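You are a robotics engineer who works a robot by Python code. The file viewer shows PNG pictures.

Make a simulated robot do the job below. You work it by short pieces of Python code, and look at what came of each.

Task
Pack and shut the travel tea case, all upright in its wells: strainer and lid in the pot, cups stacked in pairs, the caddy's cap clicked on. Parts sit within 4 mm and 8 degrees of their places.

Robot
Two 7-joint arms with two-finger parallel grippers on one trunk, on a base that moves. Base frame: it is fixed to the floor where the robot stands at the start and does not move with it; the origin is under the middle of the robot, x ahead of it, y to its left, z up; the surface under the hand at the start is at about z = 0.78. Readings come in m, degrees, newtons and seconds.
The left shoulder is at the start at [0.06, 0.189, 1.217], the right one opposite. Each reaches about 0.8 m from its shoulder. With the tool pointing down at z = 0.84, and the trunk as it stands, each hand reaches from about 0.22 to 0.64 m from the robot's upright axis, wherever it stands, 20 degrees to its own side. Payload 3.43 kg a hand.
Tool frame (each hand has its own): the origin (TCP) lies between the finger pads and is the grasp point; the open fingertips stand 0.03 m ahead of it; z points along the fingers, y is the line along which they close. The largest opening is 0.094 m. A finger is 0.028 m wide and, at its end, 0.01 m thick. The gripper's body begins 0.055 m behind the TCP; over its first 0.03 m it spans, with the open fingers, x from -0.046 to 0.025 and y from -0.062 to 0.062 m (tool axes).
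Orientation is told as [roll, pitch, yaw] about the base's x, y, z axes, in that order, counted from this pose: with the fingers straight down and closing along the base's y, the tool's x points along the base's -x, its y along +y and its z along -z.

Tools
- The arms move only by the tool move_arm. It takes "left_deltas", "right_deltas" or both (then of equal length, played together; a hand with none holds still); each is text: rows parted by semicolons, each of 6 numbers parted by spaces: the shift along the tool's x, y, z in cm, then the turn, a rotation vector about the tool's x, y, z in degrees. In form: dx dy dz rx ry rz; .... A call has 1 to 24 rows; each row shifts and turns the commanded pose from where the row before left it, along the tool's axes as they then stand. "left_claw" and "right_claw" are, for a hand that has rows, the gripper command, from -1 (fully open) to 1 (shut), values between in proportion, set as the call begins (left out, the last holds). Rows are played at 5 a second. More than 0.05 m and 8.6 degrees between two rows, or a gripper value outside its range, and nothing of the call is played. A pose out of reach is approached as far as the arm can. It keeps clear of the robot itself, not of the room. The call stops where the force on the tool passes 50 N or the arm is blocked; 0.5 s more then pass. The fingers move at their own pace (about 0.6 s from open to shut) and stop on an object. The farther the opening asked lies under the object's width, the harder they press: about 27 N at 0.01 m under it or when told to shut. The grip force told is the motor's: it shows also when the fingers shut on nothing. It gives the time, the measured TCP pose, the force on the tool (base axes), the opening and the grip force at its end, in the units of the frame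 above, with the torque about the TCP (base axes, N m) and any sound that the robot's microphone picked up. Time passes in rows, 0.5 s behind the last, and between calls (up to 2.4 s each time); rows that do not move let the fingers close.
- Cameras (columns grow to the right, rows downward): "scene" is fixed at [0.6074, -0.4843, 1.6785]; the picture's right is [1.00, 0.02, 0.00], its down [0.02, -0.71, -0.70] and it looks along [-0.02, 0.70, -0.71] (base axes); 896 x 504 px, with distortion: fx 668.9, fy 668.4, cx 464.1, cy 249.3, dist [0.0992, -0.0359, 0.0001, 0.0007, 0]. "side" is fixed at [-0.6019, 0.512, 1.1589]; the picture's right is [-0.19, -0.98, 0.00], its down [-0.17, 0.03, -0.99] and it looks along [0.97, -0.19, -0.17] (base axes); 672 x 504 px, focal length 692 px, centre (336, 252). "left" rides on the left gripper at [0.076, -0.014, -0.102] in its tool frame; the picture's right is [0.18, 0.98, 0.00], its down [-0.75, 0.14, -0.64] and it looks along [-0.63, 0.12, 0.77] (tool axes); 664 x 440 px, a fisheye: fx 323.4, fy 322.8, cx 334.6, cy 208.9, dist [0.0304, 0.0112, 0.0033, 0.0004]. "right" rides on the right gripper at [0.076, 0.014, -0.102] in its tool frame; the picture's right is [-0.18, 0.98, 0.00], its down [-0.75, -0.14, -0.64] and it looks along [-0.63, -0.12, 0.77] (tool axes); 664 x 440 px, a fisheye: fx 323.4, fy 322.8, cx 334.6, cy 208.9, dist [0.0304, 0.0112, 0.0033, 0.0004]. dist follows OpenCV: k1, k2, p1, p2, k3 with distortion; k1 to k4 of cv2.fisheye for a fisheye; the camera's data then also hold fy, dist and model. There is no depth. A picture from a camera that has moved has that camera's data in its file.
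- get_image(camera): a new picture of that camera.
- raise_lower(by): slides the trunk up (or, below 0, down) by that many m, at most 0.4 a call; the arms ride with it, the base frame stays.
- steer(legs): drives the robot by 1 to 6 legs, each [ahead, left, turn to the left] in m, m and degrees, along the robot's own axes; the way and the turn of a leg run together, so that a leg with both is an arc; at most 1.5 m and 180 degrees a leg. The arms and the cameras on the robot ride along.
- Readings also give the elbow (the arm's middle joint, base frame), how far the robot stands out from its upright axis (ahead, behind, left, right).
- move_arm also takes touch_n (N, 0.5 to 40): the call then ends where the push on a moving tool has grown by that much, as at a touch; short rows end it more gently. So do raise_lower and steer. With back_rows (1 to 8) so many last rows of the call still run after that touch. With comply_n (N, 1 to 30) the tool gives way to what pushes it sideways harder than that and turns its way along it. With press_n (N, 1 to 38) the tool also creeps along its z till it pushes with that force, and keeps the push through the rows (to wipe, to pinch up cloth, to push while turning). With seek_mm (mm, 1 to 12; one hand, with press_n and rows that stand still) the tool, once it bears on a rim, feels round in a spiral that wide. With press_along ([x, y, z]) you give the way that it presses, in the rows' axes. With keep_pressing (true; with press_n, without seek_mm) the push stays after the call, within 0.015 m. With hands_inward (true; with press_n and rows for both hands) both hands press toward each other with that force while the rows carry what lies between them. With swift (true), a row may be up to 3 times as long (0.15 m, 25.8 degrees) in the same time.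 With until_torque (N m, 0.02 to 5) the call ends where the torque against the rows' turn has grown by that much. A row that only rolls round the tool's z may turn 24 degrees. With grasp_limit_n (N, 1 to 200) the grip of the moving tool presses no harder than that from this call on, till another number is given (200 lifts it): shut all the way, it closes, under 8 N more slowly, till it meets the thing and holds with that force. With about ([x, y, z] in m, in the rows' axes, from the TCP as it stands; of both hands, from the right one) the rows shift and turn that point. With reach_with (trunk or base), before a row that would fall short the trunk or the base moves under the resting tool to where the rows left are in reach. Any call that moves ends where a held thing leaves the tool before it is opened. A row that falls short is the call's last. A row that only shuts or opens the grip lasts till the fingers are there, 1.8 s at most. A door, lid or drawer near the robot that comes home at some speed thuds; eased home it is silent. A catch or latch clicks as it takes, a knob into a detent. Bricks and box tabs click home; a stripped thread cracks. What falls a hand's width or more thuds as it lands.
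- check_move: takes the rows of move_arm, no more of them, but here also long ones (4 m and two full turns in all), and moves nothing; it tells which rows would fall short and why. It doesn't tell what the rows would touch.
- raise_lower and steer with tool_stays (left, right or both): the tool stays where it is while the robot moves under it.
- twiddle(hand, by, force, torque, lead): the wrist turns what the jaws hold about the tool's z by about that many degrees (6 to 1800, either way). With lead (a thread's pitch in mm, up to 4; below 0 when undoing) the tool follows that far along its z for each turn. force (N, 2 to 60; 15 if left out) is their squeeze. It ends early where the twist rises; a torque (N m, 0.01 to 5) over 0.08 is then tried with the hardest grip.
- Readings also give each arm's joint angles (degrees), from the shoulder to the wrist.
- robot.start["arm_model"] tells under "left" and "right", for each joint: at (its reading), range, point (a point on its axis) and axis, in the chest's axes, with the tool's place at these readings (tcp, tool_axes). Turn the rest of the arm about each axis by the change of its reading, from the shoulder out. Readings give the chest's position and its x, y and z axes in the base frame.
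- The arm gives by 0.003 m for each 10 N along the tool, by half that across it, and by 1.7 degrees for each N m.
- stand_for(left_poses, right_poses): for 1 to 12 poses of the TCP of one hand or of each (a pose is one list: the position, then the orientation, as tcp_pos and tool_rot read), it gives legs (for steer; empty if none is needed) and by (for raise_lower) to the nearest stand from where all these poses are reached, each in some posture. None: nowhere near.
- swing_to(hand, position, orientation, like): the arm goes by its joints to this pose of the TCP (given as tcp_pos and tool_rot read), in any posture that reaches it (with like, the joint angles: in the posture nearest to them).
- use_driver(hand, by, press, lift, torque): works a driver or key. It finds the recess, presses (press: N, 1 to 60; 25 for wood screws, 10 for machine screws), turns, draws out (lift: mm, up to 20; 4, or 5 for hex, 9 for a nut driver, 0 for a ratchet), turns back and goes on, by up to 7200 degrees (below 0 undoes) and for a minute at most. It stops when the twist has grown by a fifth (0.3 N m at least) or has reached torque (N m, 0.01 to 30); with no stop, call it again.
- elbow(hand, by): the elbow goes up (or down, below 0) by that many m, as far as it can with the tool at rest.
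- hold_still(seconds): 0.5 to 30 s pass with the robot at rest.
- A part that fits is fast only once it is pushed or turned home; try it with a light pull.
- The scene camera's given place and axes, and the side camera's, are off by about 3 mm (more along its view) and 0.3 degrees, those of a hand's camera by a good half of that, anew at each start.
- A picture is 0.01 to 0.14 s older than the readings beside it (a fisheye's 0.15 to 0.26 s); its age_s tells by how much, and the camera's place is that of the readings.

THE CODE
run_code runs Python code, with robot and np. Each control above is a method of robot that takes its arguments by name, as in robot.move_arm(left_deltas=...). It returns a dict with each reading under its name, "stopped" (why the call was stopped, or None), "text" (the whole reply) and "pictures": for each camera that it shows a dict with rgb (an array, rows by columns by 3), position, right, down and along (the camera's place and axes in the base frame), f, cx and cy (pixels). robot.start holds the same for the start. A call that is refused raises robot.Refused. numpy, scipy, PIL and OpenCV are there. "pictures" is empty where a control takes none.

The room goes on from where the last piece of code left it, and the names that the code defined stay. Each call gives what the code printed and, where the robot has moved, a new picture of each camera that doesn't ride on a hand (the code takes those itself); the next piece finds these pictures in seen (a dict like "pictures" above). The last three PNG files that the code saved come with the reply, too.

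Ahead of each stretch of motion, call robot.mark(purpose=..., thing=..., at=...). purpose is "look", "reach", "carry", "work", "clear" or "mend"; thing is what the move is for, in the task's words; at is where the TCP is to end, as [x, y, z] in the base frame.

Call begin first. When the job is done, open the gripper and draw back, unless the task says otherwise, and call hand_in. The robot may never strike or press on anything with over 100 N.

Request:
begin()

```text
The code runs in /workdir/runs/start0.
time: 0.0
left_tcp_pos: [0.305, 0.3176, 1.1196]
left_tool_rot: [-0.1, 0.1, 0.0]
left_wrist_force: [-0.4, -0.4, -1.1]
left_wrist_torque: [-0.02, -0.01, 0.02]
left_finger_gap: 0.094
left_gripper_force: 0.0
left_joint angles: [27.7, -1.2, 19.8, 122.9, 0.0, 38.5, -27.7]
left_elbow: [0.1309, 0.2245, 1.516]
right_tcp_pos: [0.5064, -0.3029, 1.0605]
right_tool_rot: [0.0, 0.1, 0.0]
right_wrist_force: [0.4, -0.4, 0.3]
right_wrist_torque: [-0.02, 0.01, 0.0]
right_finger_gap: 0.0939
right_gripper_force: 0.1
right_joint angles: [14.3, 42.5, -0.1, 91.1, 0.0, 46.5, -14.3]
right_elbow: [0.2901, -0.2467, 1.4271]
trunk travel left (down, up): [-0.789, 0.201]
robot x, y, heading: [0.0003, 0.0021, 0.0]
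stands out: [0.557, 0.23, 0.379, 0.365]
chest position: [0.0029, 0.0006, 1.2176]
chest axes: [[1.0, 0.0, -0.0015], [0.0, 1.0, 0.0], [0.0015, 0.0, 1.0]]
at 0 s; pictures: scene, side
```

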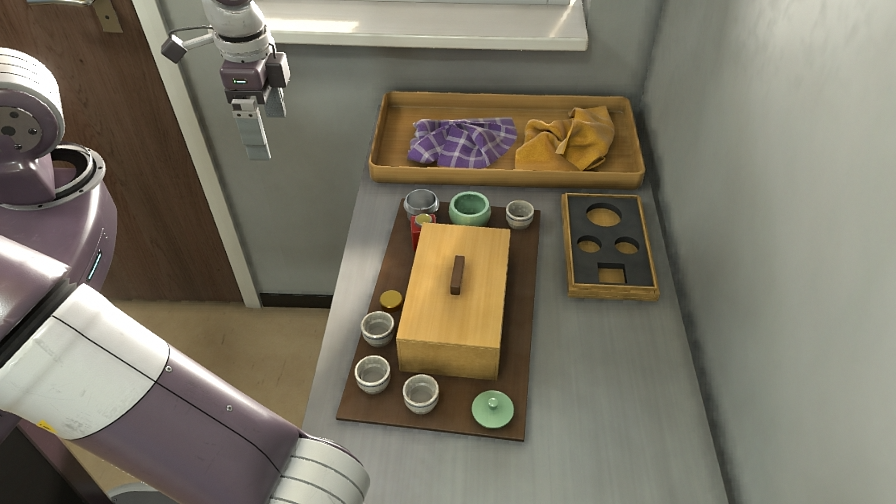

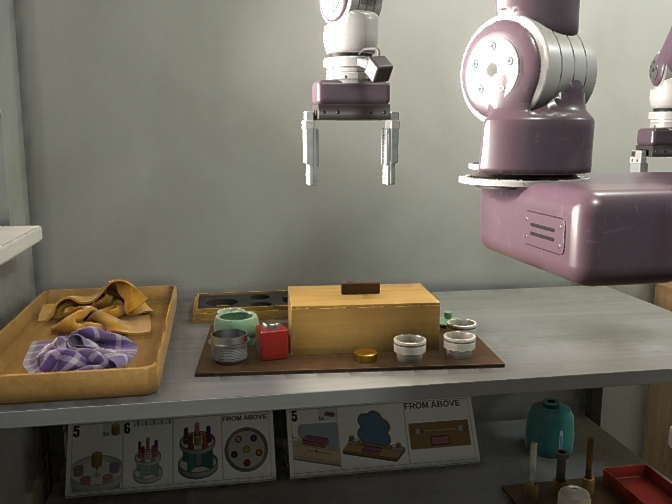

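```python
from PIL import Image
import cv2
print(robot.start.keys())
print(robot.start['arm_model'])
P={}
for c in ['scene','side','left','right']:
    r=robot.get_image(camera=c)
    P[c]=r['pictures'][c]
    print(c,{k:v for k,v in P[c].items() if k!='rgb'})
def crop(p,box,s,name):
    im=Image.fromarray(p['rgb']).crop(box)
    im=im.resize((int(im.width*s),int(im.height*s)),Image.BICUBIC); im.save(name)
crop(P['scene'],(320,170,680,450),4,'a.png')
crop(P['side'],(180,260,520,390),4,'b.png')
Image.fromarray(np.vstack([P['left']['rgb'],P['right']['rgb']])).save('c.png')
```

```text
dict_keys(['stopped', 'text', 'time', 'left_tcp_pos', 'left_tool_rot', 'left_wrist_force', 'left_wrist_torque', 'left_finger_gap', 'left_gripper_force', 'left_joint angles', 'left_elbow', 'right_tcp_pos', 'right_tool_rot', 'right_wrist_force', 'right_wrist_torque', 'right_finger_gap', 'right_gripper_force', 'right_joint angles', 'right_elbow', 'trunk travel left (down, up)', 'robot x, y, heading', 'stands out', 'chest position', 'chest axes', 'pictures', 'arm_model'])
{'left': {'at': [27.66, -1.23, 19.81, 122.88, 0.01, 38.53, -27.66], 'range': [[-129.0, 129.0], [-18.0, 155.0], [-26.0, 95.0], [2.0, 147.0], [-164.0, 164.0], [-115.0, 55.0], [-172.0, 172.0]], 'point': [[0.0584, 0.1889, -0.0995], [0.0582, 0.1889, 0.0005], [0.055, 0.1873, 0.1592], [0.1287, 0.226, 0.2987], [0.2005, 0.2637, 0.2528], [0.3023, 0.3169, 0.1091], [0.3024, 0.3169, 0.0391]], 'axis': [[-0.0015, 0.0, 1.0], [-0.4642, 0.8857, -0.0007], [-0.4642, 0.8857, -0.0007], [-0.4642, 0.8857, -0.0007], [-0.5531, -0.2892, 0.7813], [-0.4643, 0.8857, -0.0008], [-0.0018, 0.0, 1.0]], 'slides': [False, False, False, False, False, False, False], 'tcp': [0.3026, 0.3169, -0.0959], 'tool_axes': [[-1.0, 0.0, -0.0018], [0.0, 1.0, 0.0], [0.0018, 0.0,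 -1.0]]}, 'right': {'at': [14.34, 42.49, -0.13, 91.13, 0.0, 46.48, -14.34], 'range': [[-129.0, 129.0], [-18.0, 155.0], [-26.0, 95.0], [2.0, 147.0], [-164.0, 164.0], [-115.0, 55.0], [-172.0, 172.0]], 'point': [[0.0584, -0.1888, -0.0995], [0.0582, -0.1888, 0.0005], [0.162, -0.2153, 0.1177], [0.2903, -0.2482, 0.2118], [0.3743, -0.2696, 0.1776], [0.5038, -0.3027, 0.0512], [0.5039, -0.3027, -0.0188]], 'axis': [[0.0015, 0.0, -1.0], [0.2477, 0.9688, 0.0003], [0.2477, 0.9688, 0.0003], [0.2477, 0.9688, 0.0003], [0.7039, -0.1797, -0.6872], [0.2477, 0.9688, 0.0004], [0.0019, -0.0001, -1.0]], 'slides': [False, False, False, False, False, False, False], 'tcp': [0.5042, -0.3027, -0.1538], 'tool_axes': [[-1.0, 0.0, -0.0019], [0.0, 1.0, -0.0001], [0.0019, -0.0001, -1.0]]}}
scene {'position': array([ 0.6074, -0.4843,  1.6785]), 'right': array([0.9997, 0.0241, 0.    ]), 'down': array([ 0.0172, -0.7139, -0.7   ]), 'along': array([-0.0169,  0.6998, -0.7141]), 'f': 668.9, 'cx': 464.1, 'cy': 249.3, 'fy': 668.4, 'dist': array([ 0.0992, -0.0359,  0.0001,  0.0007,  0.    ]), 'model': 'radial', 'age_s': 0.111}
side {'position': array([-0.6019,  0.512 ,  1.1589]), 'right': array([-0.1902, -0.9817,  0.    ]), 'down': array([-0.1655,  0.0321, -0.9857]), 'along': array([ 0.9677, -0.1875, -0.1686]), 'f': 692.4, 'cx': 336.0, 'cy': 252.0, 'age_s': 0.111}
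left {'position': array([0.2296, 0.3021, 1.2212]), 'right': array([-0.1835,  0.983 ,  0.    ]), 'down': array([0.7546, 0.1409, 0.6408]), 'along': array([ 0.63  ,  0.1177, -0.7677]), 'f': 323.4, 'cx': 334.6, 'cy': 208.9, 'fy': 322.8, 'dist': array([0.0304, 0.0112, 0.0033, 0.0004]), 'model': 'fisheye', 'age_s': 0.169}
right {'position': array([ 0.431 , -0.2887,  1.1626]), 'right': array([0.1832, 0.9831, 0.0023]), 'down': array([ 0.7527, -0.1419,  0.6429]), 'along': array([ 0.6323, -0.116 , -0.766 ]), 'f': 323.4, 'cx': 334.6, 'cy': 208.9, 'fy': 322.8, 'dist': array([0.0304, 0.0112, 0.0033, 0.0004]), 'model': 'fisheye', 'age_s': 0.208}
at 0 s; pictures: a.png, b.png, c.png
```

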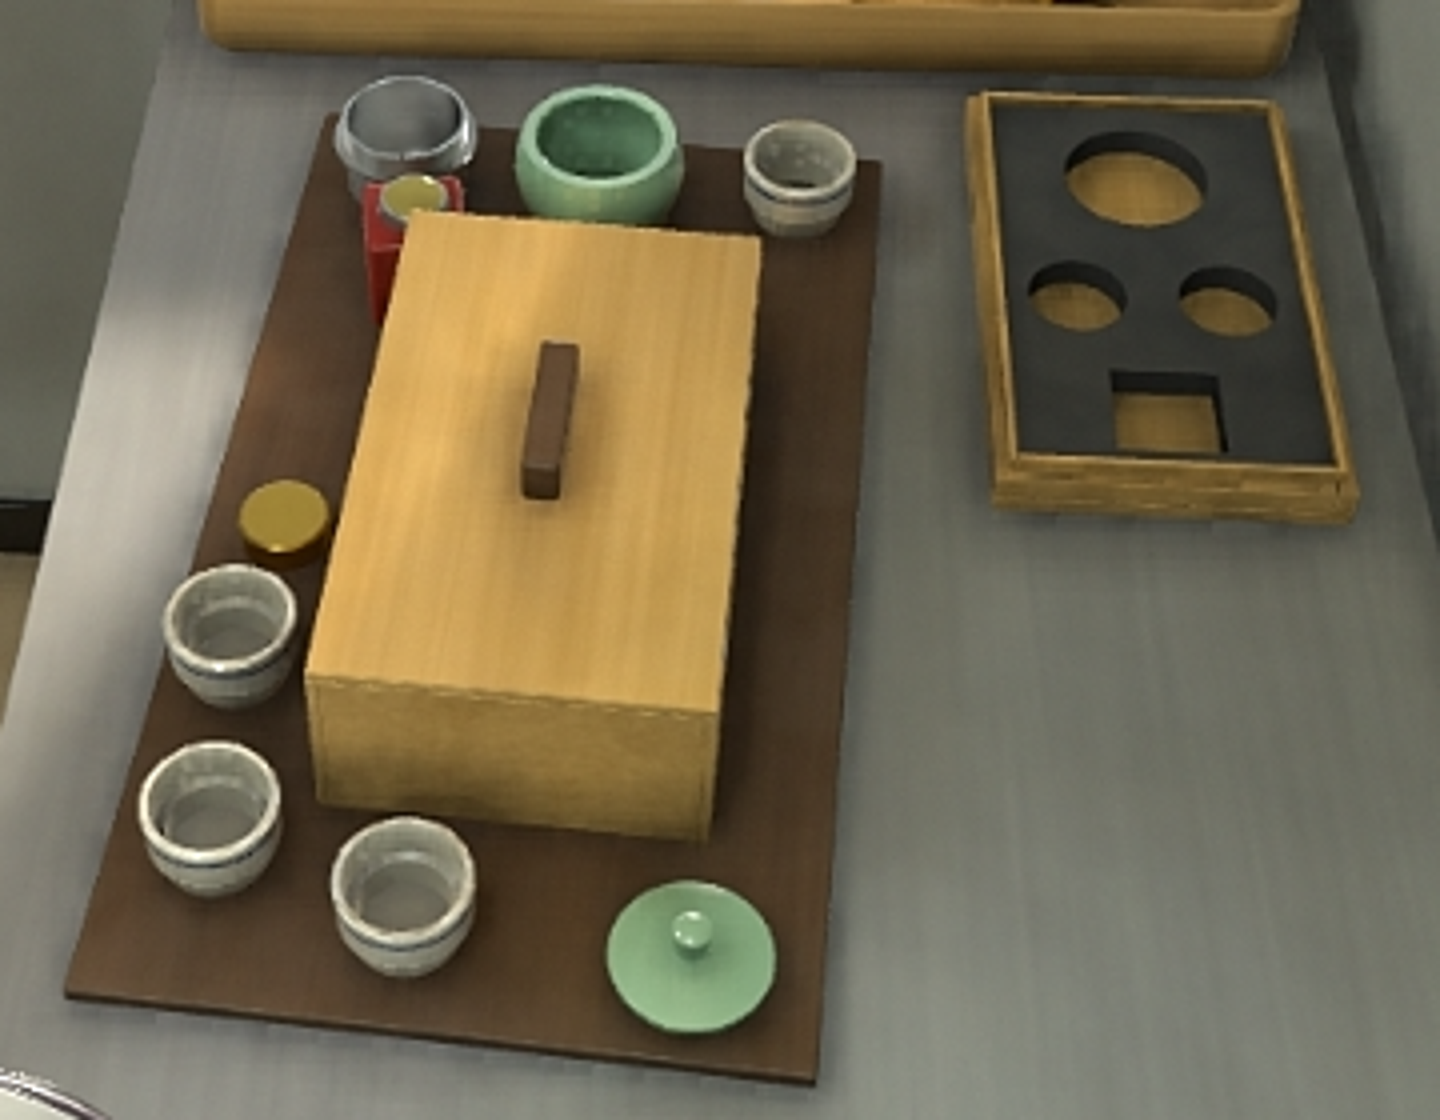

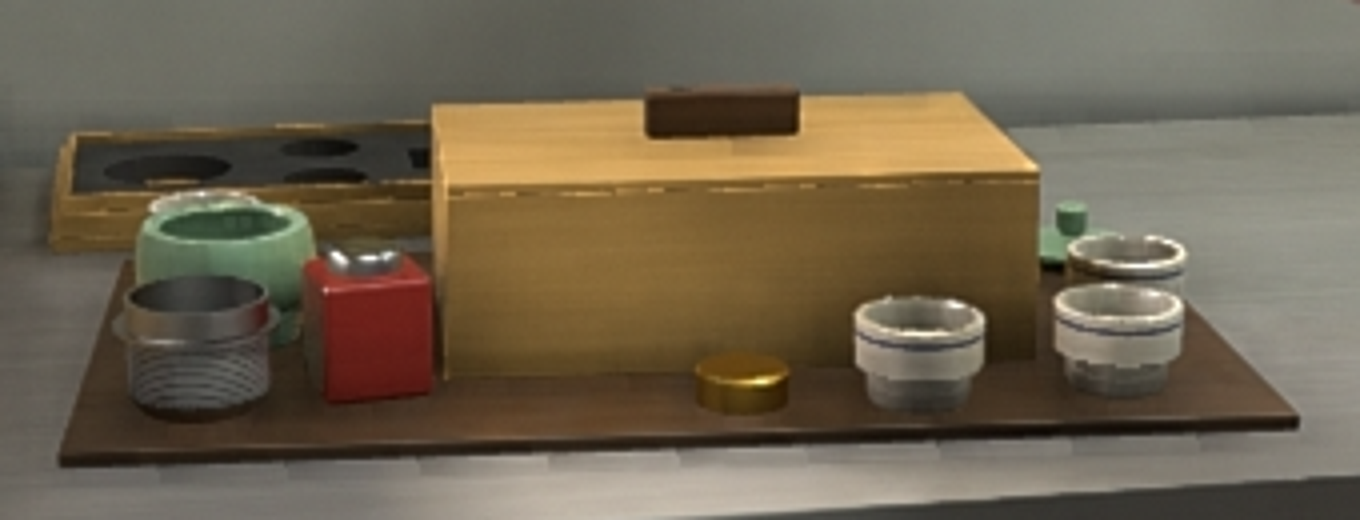

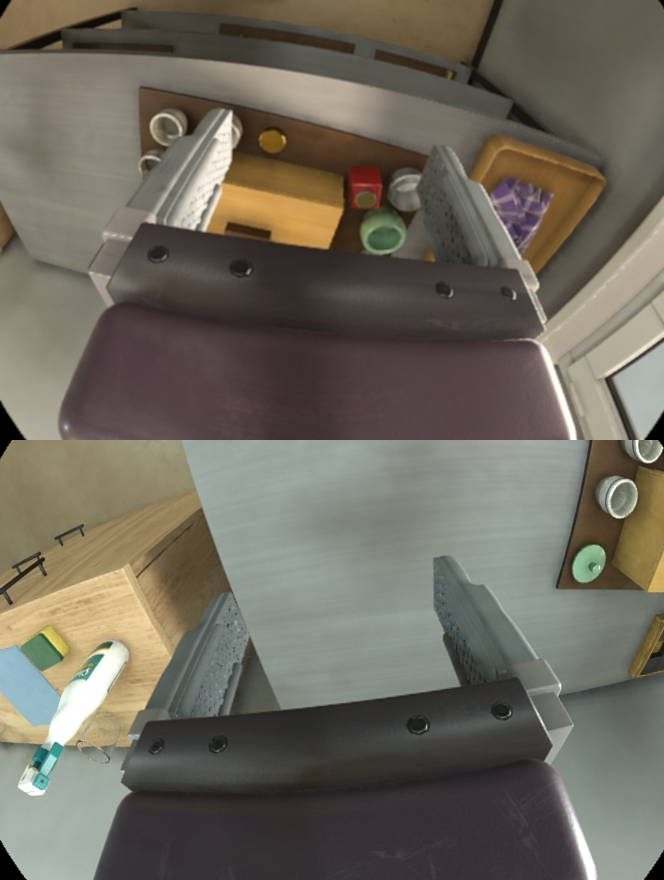

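```python
from scipy.spatial.transform import Rotation as Rot
from scipy.optimize import least_squares
np.set_printoptions(precision=4,suppress=True,linewidth=160)
def camR(p):
    M=np.array([p['right'],p['down'],p['along']],float)
    u,s,vt=np.linalg.svd(M); return u@vt
def proj(p,X):
    X=np.atleast_2d(np.asarray(X,float))
    c=(X-np.asarray(p['position']))@camR(p).T
    fx=p['f']; fy=p.get('fy',fx); m=p.get('model')
    if m=='fisheye':
        r=np.hypot(c[:,0],c[:,1]); th=np.arctan2(r,c[:,2]); k=p['dist']
        td=th*(1+k[0]*th**2+k[1]*th**4+k[2]*th**6+k[3]*th**8)
        x=c[:,0]/np.maximum(r,1e-12)*td; y=c[:,1]/np.maximum(r,1e-12)*td
    else:
        x=c[:,0]/c[:,2]; y=c[:,1]/c[:,2]
        if m=='radial':
            k1,k2,p1,p2,k3=p['dist']; r2=x*x+y*y; g=1+k1*r2+k2*r2**2+k3*r2**3
            x,y=x*g+2*p1*x*y+p2*(r2+2*x*x), y*g+p1*(r2+2*y*y)+2*p2*x*y
    return np.c_[fx*x+p['cx'],fy*y+p['cy']]
def ray(p,uv):
    uv=np.atleast_2d(np.asarray(uv,float))
    fx=p['f']; fy=p.get('fy',fx); m=p.get('model')
    x=(uv[:,0]-p['cx'])/fx; y=(uv[:,1]-p['cy'])/fy
    if m=='fisheye':
        td=np.hypot(x,y); th=td.copy(); k=p['dist']
        for i in range(30):
            th=td/(1+k[0]*th**2+k[1]*th**4+k[2]*th**6+k[3]*th**8)
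        d=np.c_[x/np.maximum(td,1e-12)*np.sin(th),y/np.maximum(td,1e-12)*np.sin(th),np.cos(th)]
    else:
        if m=='radial':
            k1,k2,p1,p2,k3=p['dist']; x0,y0=x.copy(),y.copy()
            for i in range(30):
                r2=x*x+y*y; g=1+k1*r2+k2*r2**2+k3*r2**3
                x,y=(x0-2*p1*x*y-p2*(r2+2*x*x))/g,(y0-p1*(r2+2*y*y)-2*p2*x*y)/g
        d=np.c_[x,y,np.ones_like(x)]; d/=np.linalg.norm(d,axis=1)[:,None]
    return d@camR(p)
def onz(p,uv,z):
    d=ray(p,uv); o=np.asarray(p['position']); t=(z-o[2])/d[:,2]; return o+d*t[:,None]
def tri(obs):
    A=np.zeros((3,3)); b=np.zeros(3)
    for p,uv in obs:
        d=ray(p,uv)[0]; M=np.eye(3)-np.outer(d,d); A+=M; b+=M@p['position']
    X=np.linalg.solve(A,b)
    return X,[ (proj(p,X)[0]-uv).round(1) for p,uv in obs]
S=lambda x,y:np.array([320+x/4-.5,170+y/4-.5])
D=lambda x,y:np.array([180+x/4-.5,260+y/4-.5])
pts={'cov_nl':(S(412,211),D(447,185)),'cov_nr':(S(305,672),D(1040,172)),'cov_fl':(S(762,237),D(433,104)),'cov_fr':(S(719,708),D(962,93)),
'mat_nr':(S(66,990),D(1298,415)),'mat_nl':(S(327,114),D(60,453)),'cov_nr_b':(S(316,802),D(1035,357)),
'cap':(S(284,515),D(742,368)),'cupA':(S(231,617),D(920,314)),'cupB':(S(210,800),D(1119,299)),'cupC':(S(403,877),D(1127,249)),'cupD':(S(800,158),D(205,204)),
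'pot':(S(600,130),D(225,219)),'strainer':(S(406,117),D(197,293)),'caddy':(S(414,195),D(363,252)),'knob':(S(692,926),D(1071,205)),
'base_nl':(S(981,93),D(58,197)),'base_fl':(S(1280,101),D(72,133))}
for k,(a,b) in pts.items(): print(k,*tri([(P['scene'],a),(P['side'],b)]))
```

```text
cov_nl [0.5143 0.3705 0.8747] [array([ 0.3, -1. ]), array([0.7, 0.7])]
cov_nr [0.4917 0.1192 0.8744] [array([ 0.4, -0.9]), array([0.7, 0.5])]
cov_fl [0.6673 0.3573 0.8753] [array([ 0.3, -1.1]), array([0.7, 0.7])]
cov_fr [0.6452 0.105  0.8756] [array([ 0.3, -0.7]), array([0.4, 0.3])]
mat_nr [0.4058 0.0362 0.7895] [array([ 0.9, -1.4]), array([1.3, 0.6])]
mat_nl [0.4567 0.5312 0.789 ] [array([ 0.2, -0.8]), array([0.7, 0.7])]
cov_nr_b [0.4907 0.1187 0.7922] [array([ 0.7, -1.4]), array([1.2, 0.8])]
cap [0.4646 0.2551 0.804 ] [array([ 0.5, -1.1]), array([1. , 0.7])]
cupA [0.4526 0.1827 0.8264] [array([ 0.6, -1.3]), array([1.1, 0.8])]
cupB [0.4553 0.0952 0.8271] [array([ 0.8, -1.5]), array([1.3, 0.7])]
cupC [0.5304 0.063  0.8267] [array([ 0.7, -1.3]), array([1.1, 0.6])]
cupD [0.6902 0.4638 0.826 ] [array([ 0.3, -1.1]), array([0.8, 0.8])]
pot [0.595  0.4595 0.8441] [array([ 0.1, -0.5]), array([0.4, 0.4])]
strainer [0.5026 0.4751 0.8373] [array([ 0.2, -0.9]), array([0.7, 0.7])]
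caddy [0.5113 0.4068 0.8492] [array([ 0.1, -0.5]), array([0.4, 0.4])]
knob [0.6372 0.0501 0.8189] [array([ 0.7, -1.5]), array([1. , 0.7])]
base_nl [0.783  0.5333 0.809 ] [array([ 0.3, -1.3]), array([0.9, 1. ])]
base_fl [0.9277 0.5276 0.8097] [array([ 0.2, -0.8]), array([0.4, 0.5])]
at 0 s; pictures: none, as the robot has not moved
```

```python
sc=P['scene']; sd=P['side']
print('edge',onz(sc,[[361,182],[331,304],[301,430]],0.786))
print('back',onz(sc,[[648,185],[690,340],[733,500]],0.786))
wells={'pot':S(1136,178),'c1':S(1078,296),'c2':S(1228,301),'cad':S(1169,411)}
W={k:onz(sc,v,0.808)[0] for k,v in wells.items()}
print(W)
print('base corners',onz(sc,[S(981,93),S(1280,101),S(1343,472),S(1008,462)],0.809))
for k in W:
    print(k,robot.stand_for(left_poses=[[*W[k][:2],0.85,0,0,0]]))
    print(k,robot.stand_for(right_poses=[[*W[k][:2],0.85,0,0,0]]))
crop(sc,(0,0,448,504),2.5,'a.png')
crop(P['left'],(0,0,664,300),2.5,'b.png')
crop(sd,(0,250,672,504),2.5,'c.png')
```

```text
edge [[0.3686 0.58   0.786 ]
 [0.3602 0.2528 0.786 ]
 [0.3566 0.0142 0.786 ]]
back [[ 0.9576  0.5835  0.786 ]
 [ 0.9595  0.192   0.786 ]
 [ 0.9578 -0.0718  0.786 ]]
{'pot': array([0.851 , 0.4698, 0.808 ]), 'c1': array([0.8151, 0.3892, 0.808 ]), 'c2': array([0.8826, 0.3875, 0.808 ]), 'cad': array([0.8471, 0.3186, 0.808 ])}
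base corners [[0.7821 0.5293 0.809 ]
 [0.9273 0.5261 0.809 ]
 [0.9158 0.2842 0.809 ]
 [0.7741 0.286  0.809 ]]
pot {'stopped': None, 'text': 'legs: None\nby: None', 'legs': None, 'by': None, 'pictures': {}}
pot {'stopped': None, 'text': 'legs: [[0.15, 0.375, 0.0], [0.0, 0.0, 90.0]]\nby: -0.1', 'legs': [[0.15, 0.375, 0.0], [0.0, 0.0, 90.0]], 'by': -0.1, 'pictures': {}}
c1 {'stopped': None, 'text': 'legs: [[0.15, 0.375, 0.0], [0.0, 0.0, -90.0]]\nby: -0.1', 'legs': [[0.15, 0.375, 0.0], [0.0, 0.0, -90.0]], 'by': -0.1, 'pictures': {}}
c1 {'stopped': None, 'text': 'legs: [[0.15, 0.3, 0.0], [0.0, 0.0, 90.0]]\nby: -0.1', 'legs': [[0.15, 0.3, 0.0], [0.0, 0.0, 90.0]], 'by': -0.1, 'pictures': {}}
c2 {'stopped': None, 'text': 'legs: None\nby: None', 'legs': None, 'by': None, 'pictures': {}}
c2 {'stopped': None, 'text': 'legs: None\nby: None', 'legs': None, 'by': None, 'pictures': {}}
cad {'stopped': None, 'text': 'legs: [[0.15, 0.3, 0.0], [0.0, 0.0, -90.0]]\nby: -0.1', 'legs': [[0.15, 0.3, 0.0], [0.0, 0.0, -90.0]], 'by': -0.1, 'pictures': {}}
cad {'stopped': None, 'text': 'legs: [[0.15, 0.225, 0.0], [0.0, 0.0, 90.0]]\nby: -0.1', 'legs': [[0.15, 0.225, 0.0], [0.0, 0.0, 90.0]], 'by': -0.1, 'pictures': {}}
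at 0 s; pictures: scene, side, a.png, b.png, c.png
```

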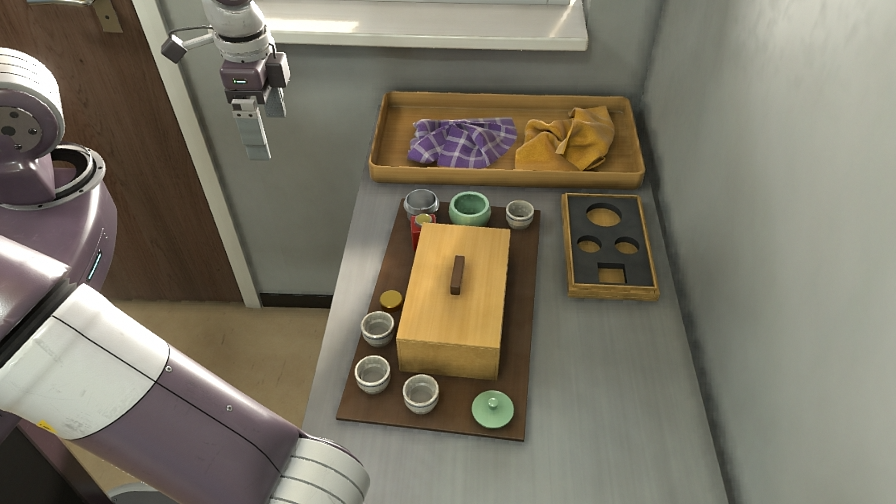

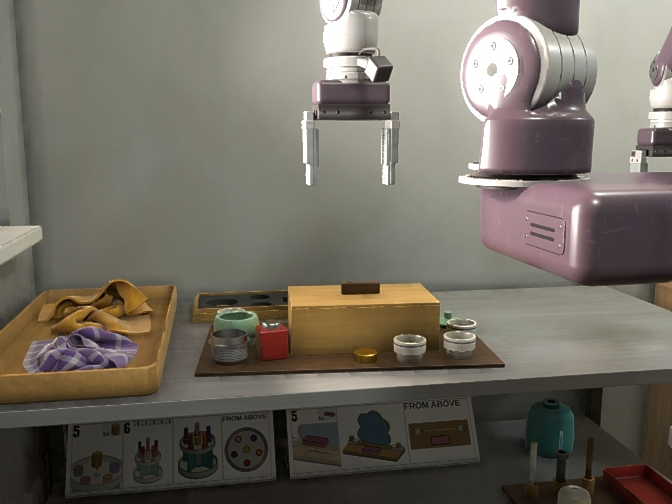

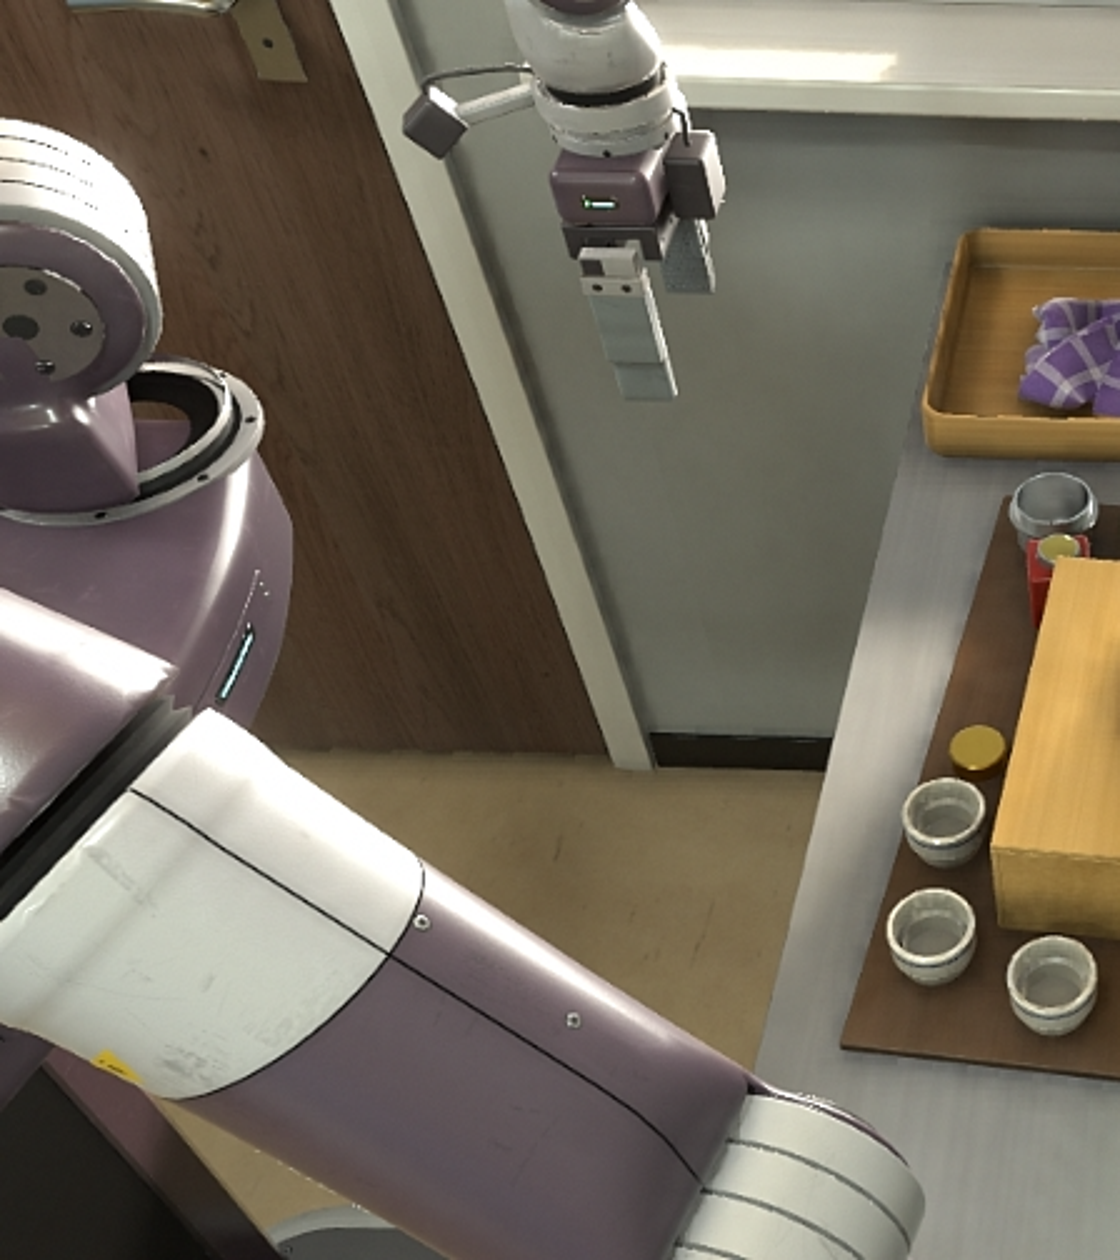

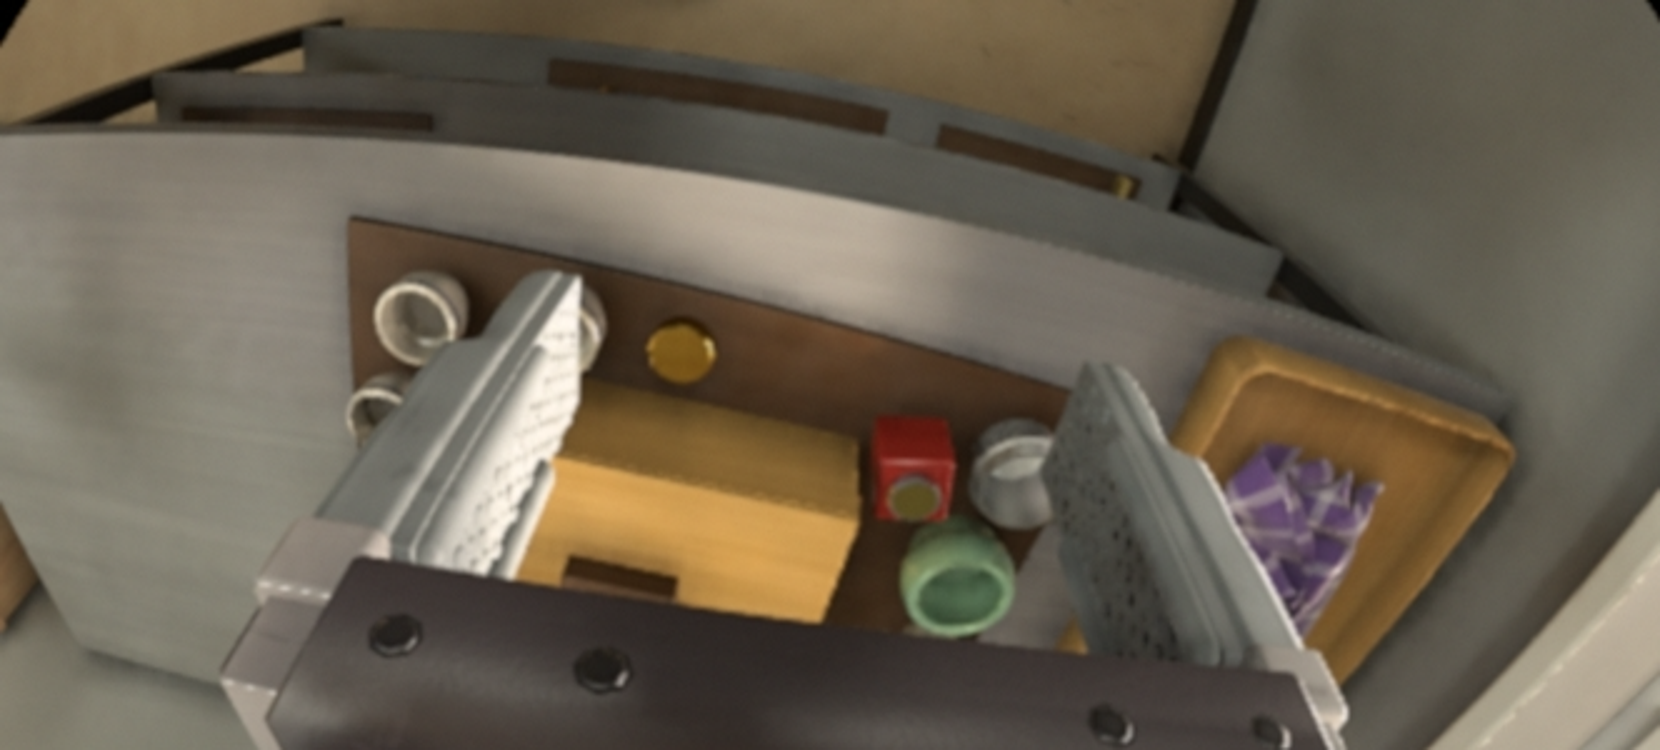

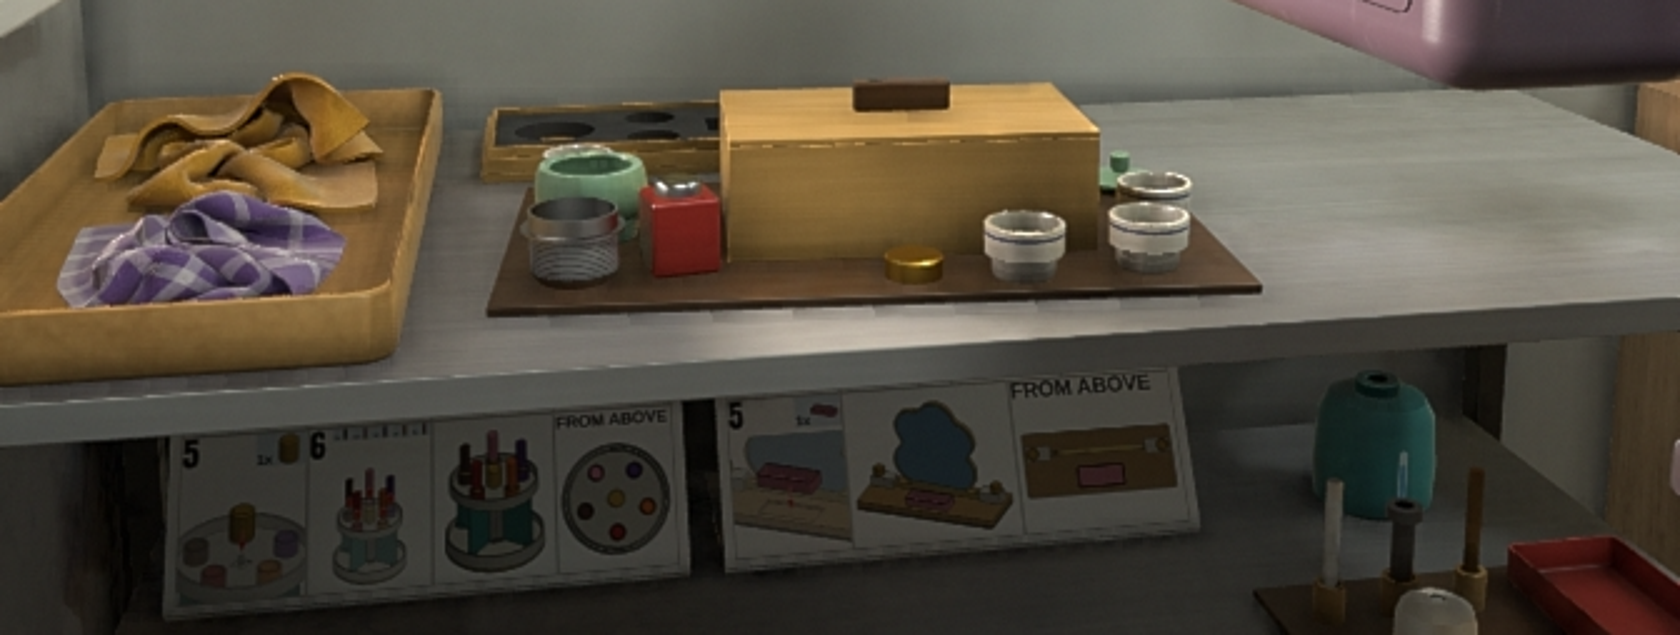

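```python
L=P['left']
f=lambda x,y:np.array([x/2.5-.5,y/2.5-.5])
print('foot R',onz(L,[f(343,20),f(343,27)],0.0),'foot L',onz(L,[f(1153,157)],0))
def onx(p,uv,x):
    d=ray(p,uv); o=np.asarray(p['position']); t=(x-o[0])/d[:,0]; return o+d*t[:,None]
def ony(p,uv,y):
    d=ray(p,uv); o=np.asarray(p['position']); t=(y-o[1])/d[:,1]; return o+d*t[:,None]
yl=onz(L,[f(343,20)],0.0)[0,1]
print('shelves',ony(L,[f(305,28),f(152,72)],yl))
print('top edge',onz(L,[f(0,130),f(400,138),f(800,180),f(1200,280),f(1500,388)],0.785))
print('wall foot',onz(L,[f(1235,0),f(1180,165)],0), onz(sc,[[262,306],[330,308],[110,300]],0))
for z in (0.15,0.2,0.25,0.3): print(z,onz(sc,[[108,495],[118,486],[135,482],[152,483]],z))
crop(sc,(0,400,240,504),6,'a.png')
crop(L,(0,0,332,110),5,'b.png')
crop(L,(332,0,664,180),5,'c.png')
```

```text
foot R [[ 0.3849 -0.4367  0.    ]
 [ 0.396  -0.437   0.    ]] foot L [[0.4139 0.8332 0.    ]]
shelves [[ 0.3819 -0.4367  0.1077]
 [ 0.3784 -0.4367  0.4328]]
top edge [[ 0.3443 -0.267   0.785 ]
 [ 0.3529  0.0729  0.785 ]
 [ 0.353   0.3044  0.785 ]
 [ 0.3587  0.5488  0.785 ]
 [ 0.364   0.8372  0.785 ]]
wall foot [[0.1393 0.8782 0.    ]
 [0.4132 0.8816 0.    ]] [[-0.0764  0.8893  0.    ]
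 [ 0.142   0.8852 -0.    ]
 [-0.5601  0.906   0.    ]]
0.15 [[-0.2278  0.2033  0.15  ]
 [-0.2139  0.2244  0.15  ]
 [-0.179   0.2339  0.15  ]
 [-0.1392  0.2316  0.15  ]]
0.2 [[-0.2005  0.1808  0.2   ]
 [-0.187   0.2012  0.2   ]
 [-0.1532  0.2104  0.2   ]
 [-0.1148  0.2082  0.2   ]]
0.25 [[-0.1732  0.1583  0.25  ]
 [-0.1602  0.178   0.25  ]
 [-0.1275  0.187   0.25  ]
 [-0.0904  0.1847  0.25  ]]
0.3 [[-0.1459  0.1358  0.3   ]
 [-0.1333  0.1549  0.3   ]
 [-0.1018  0.1635  0.3   ]
 [-0.066   0.1613  0.3   ]]
at 0 s; pictures: a.png, b.png, c.png
```

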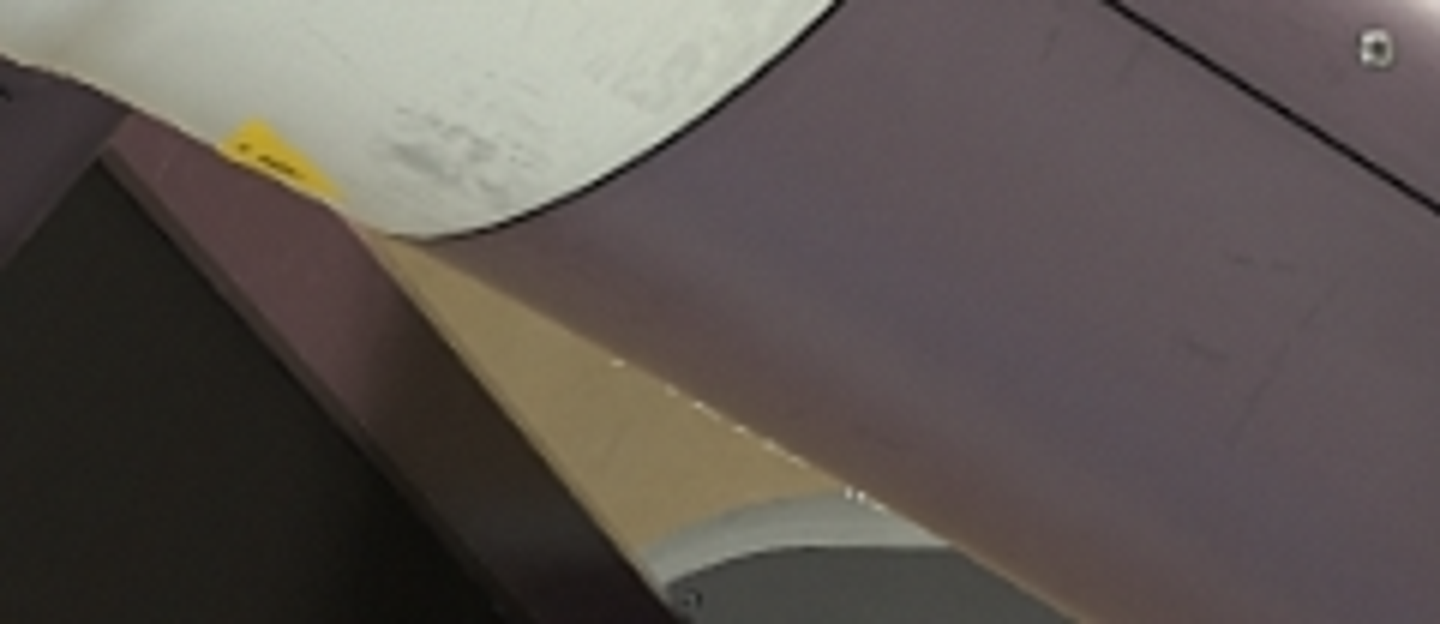

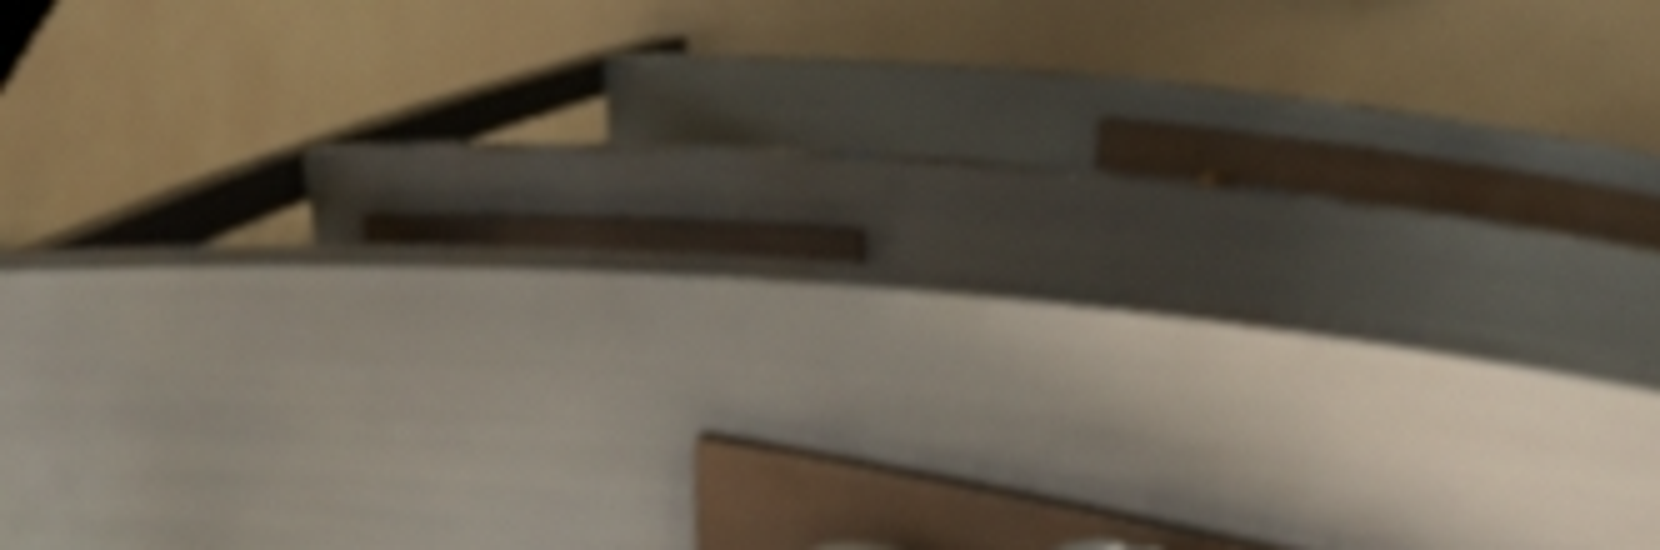

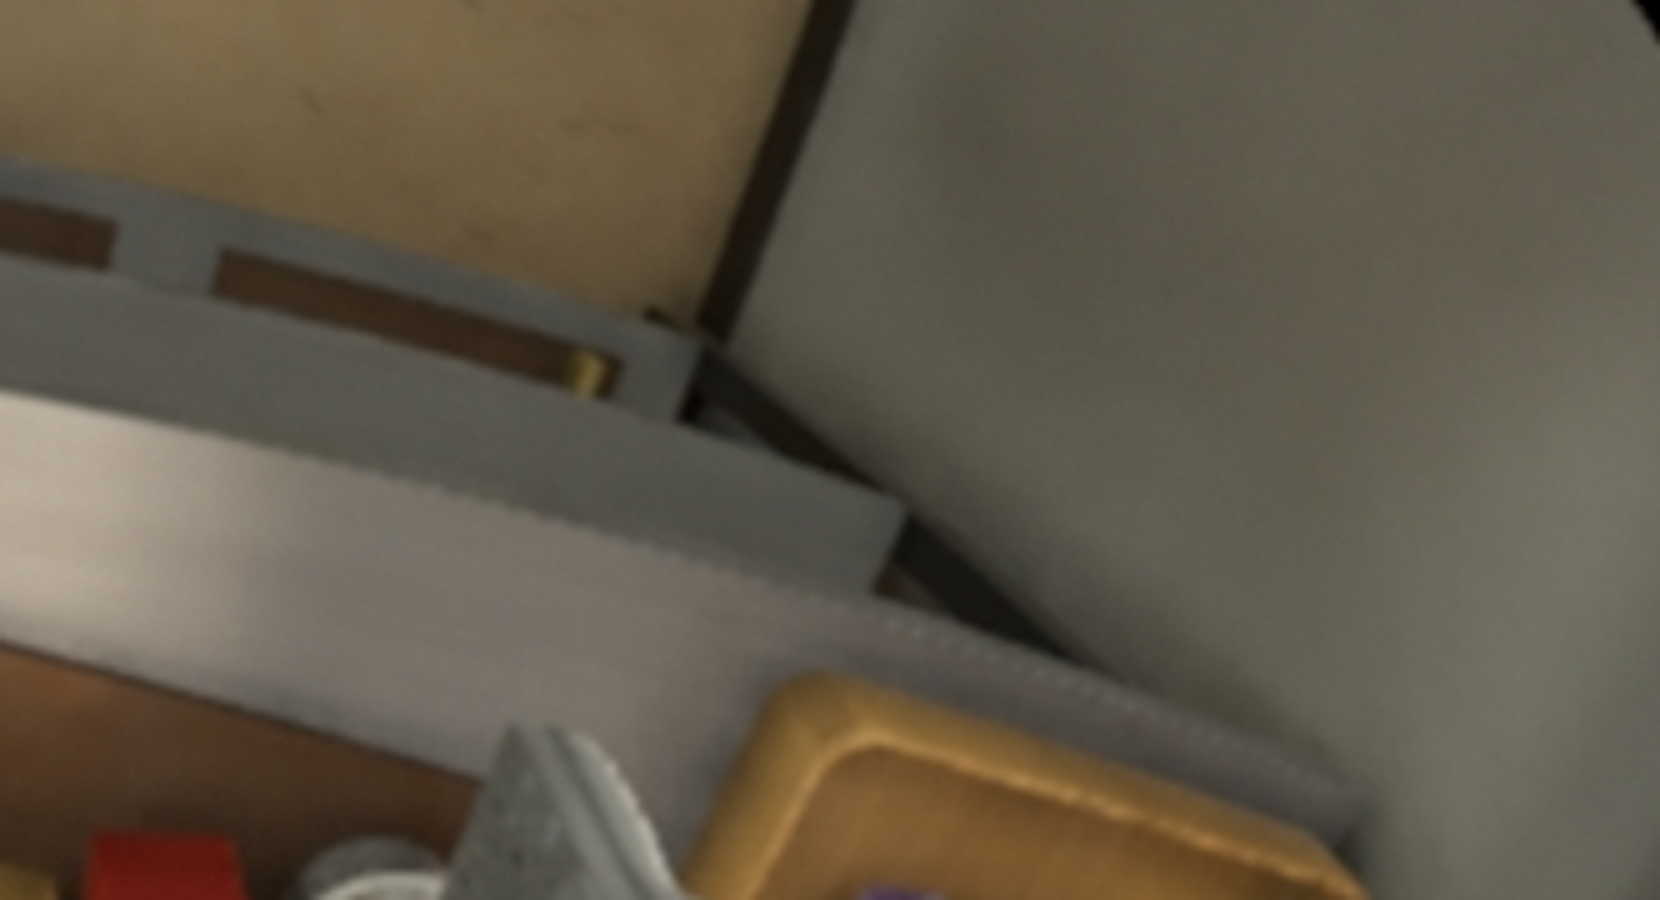

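```python
def avg(c,n=6):
    ps=[robot.get_image(camera=c)['pictures'][c] for i in range(n)]
    p=dict(ps[-1]); st=np.array([q['rgb'] for q in ps],float); p['rgbf']=st.mean(0); p['rgb']=p['rgbf'].round().astype(np.uint8); p['noise']=st.std(0).mean()
    return p
P0={c:avg(c,8) for c in ['scene','side','left','right']}
print({c:P0[c]['noise'] for c in P0})
def crop(p,box,s,name=None,pts=None,gain=1.0):
    a=p['rgb'][box[1]:box[3],box[0]:box[2]]
    a=np.clip(a.astype(float)*gain,0,255).astype(np.uint8)
    im=cv2.resize(a,None,fx=s,fy=s,interpolation=cv2.INTER_CUBIC)
    if pts is not None:
        for k,X in enumerate(pts):
            uv=(proj(p,X)-np.array(box[:2])+.5)*s-.5
            col=[(255,0,0),(0,255,255),(255,0,255),(255,255,0),(0,0,255)][k%5]
            for u,v in uv: cv2.circle(im,(int(round(u)),int(round(v))),1,col,-1)
    if name: Image.fromarray(im).save(name)
    return im
crop(P0['side'],(188,285,300,372),12,'a.png')
crop(P0['side'],(345,300,485,372),11,'b.png')
crop(P0['scene'],(395,180,545,260),10,'c.png');
```

```text
{'scene': np.float64(0.7086761804989337), 'side': np.float64(0.7038897225681714), 'left': np.float64(3.084035625272817), 'right': np.float64(4.037964598942231)}
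at 0 s; pictures: a.png, b.png, c.png
```

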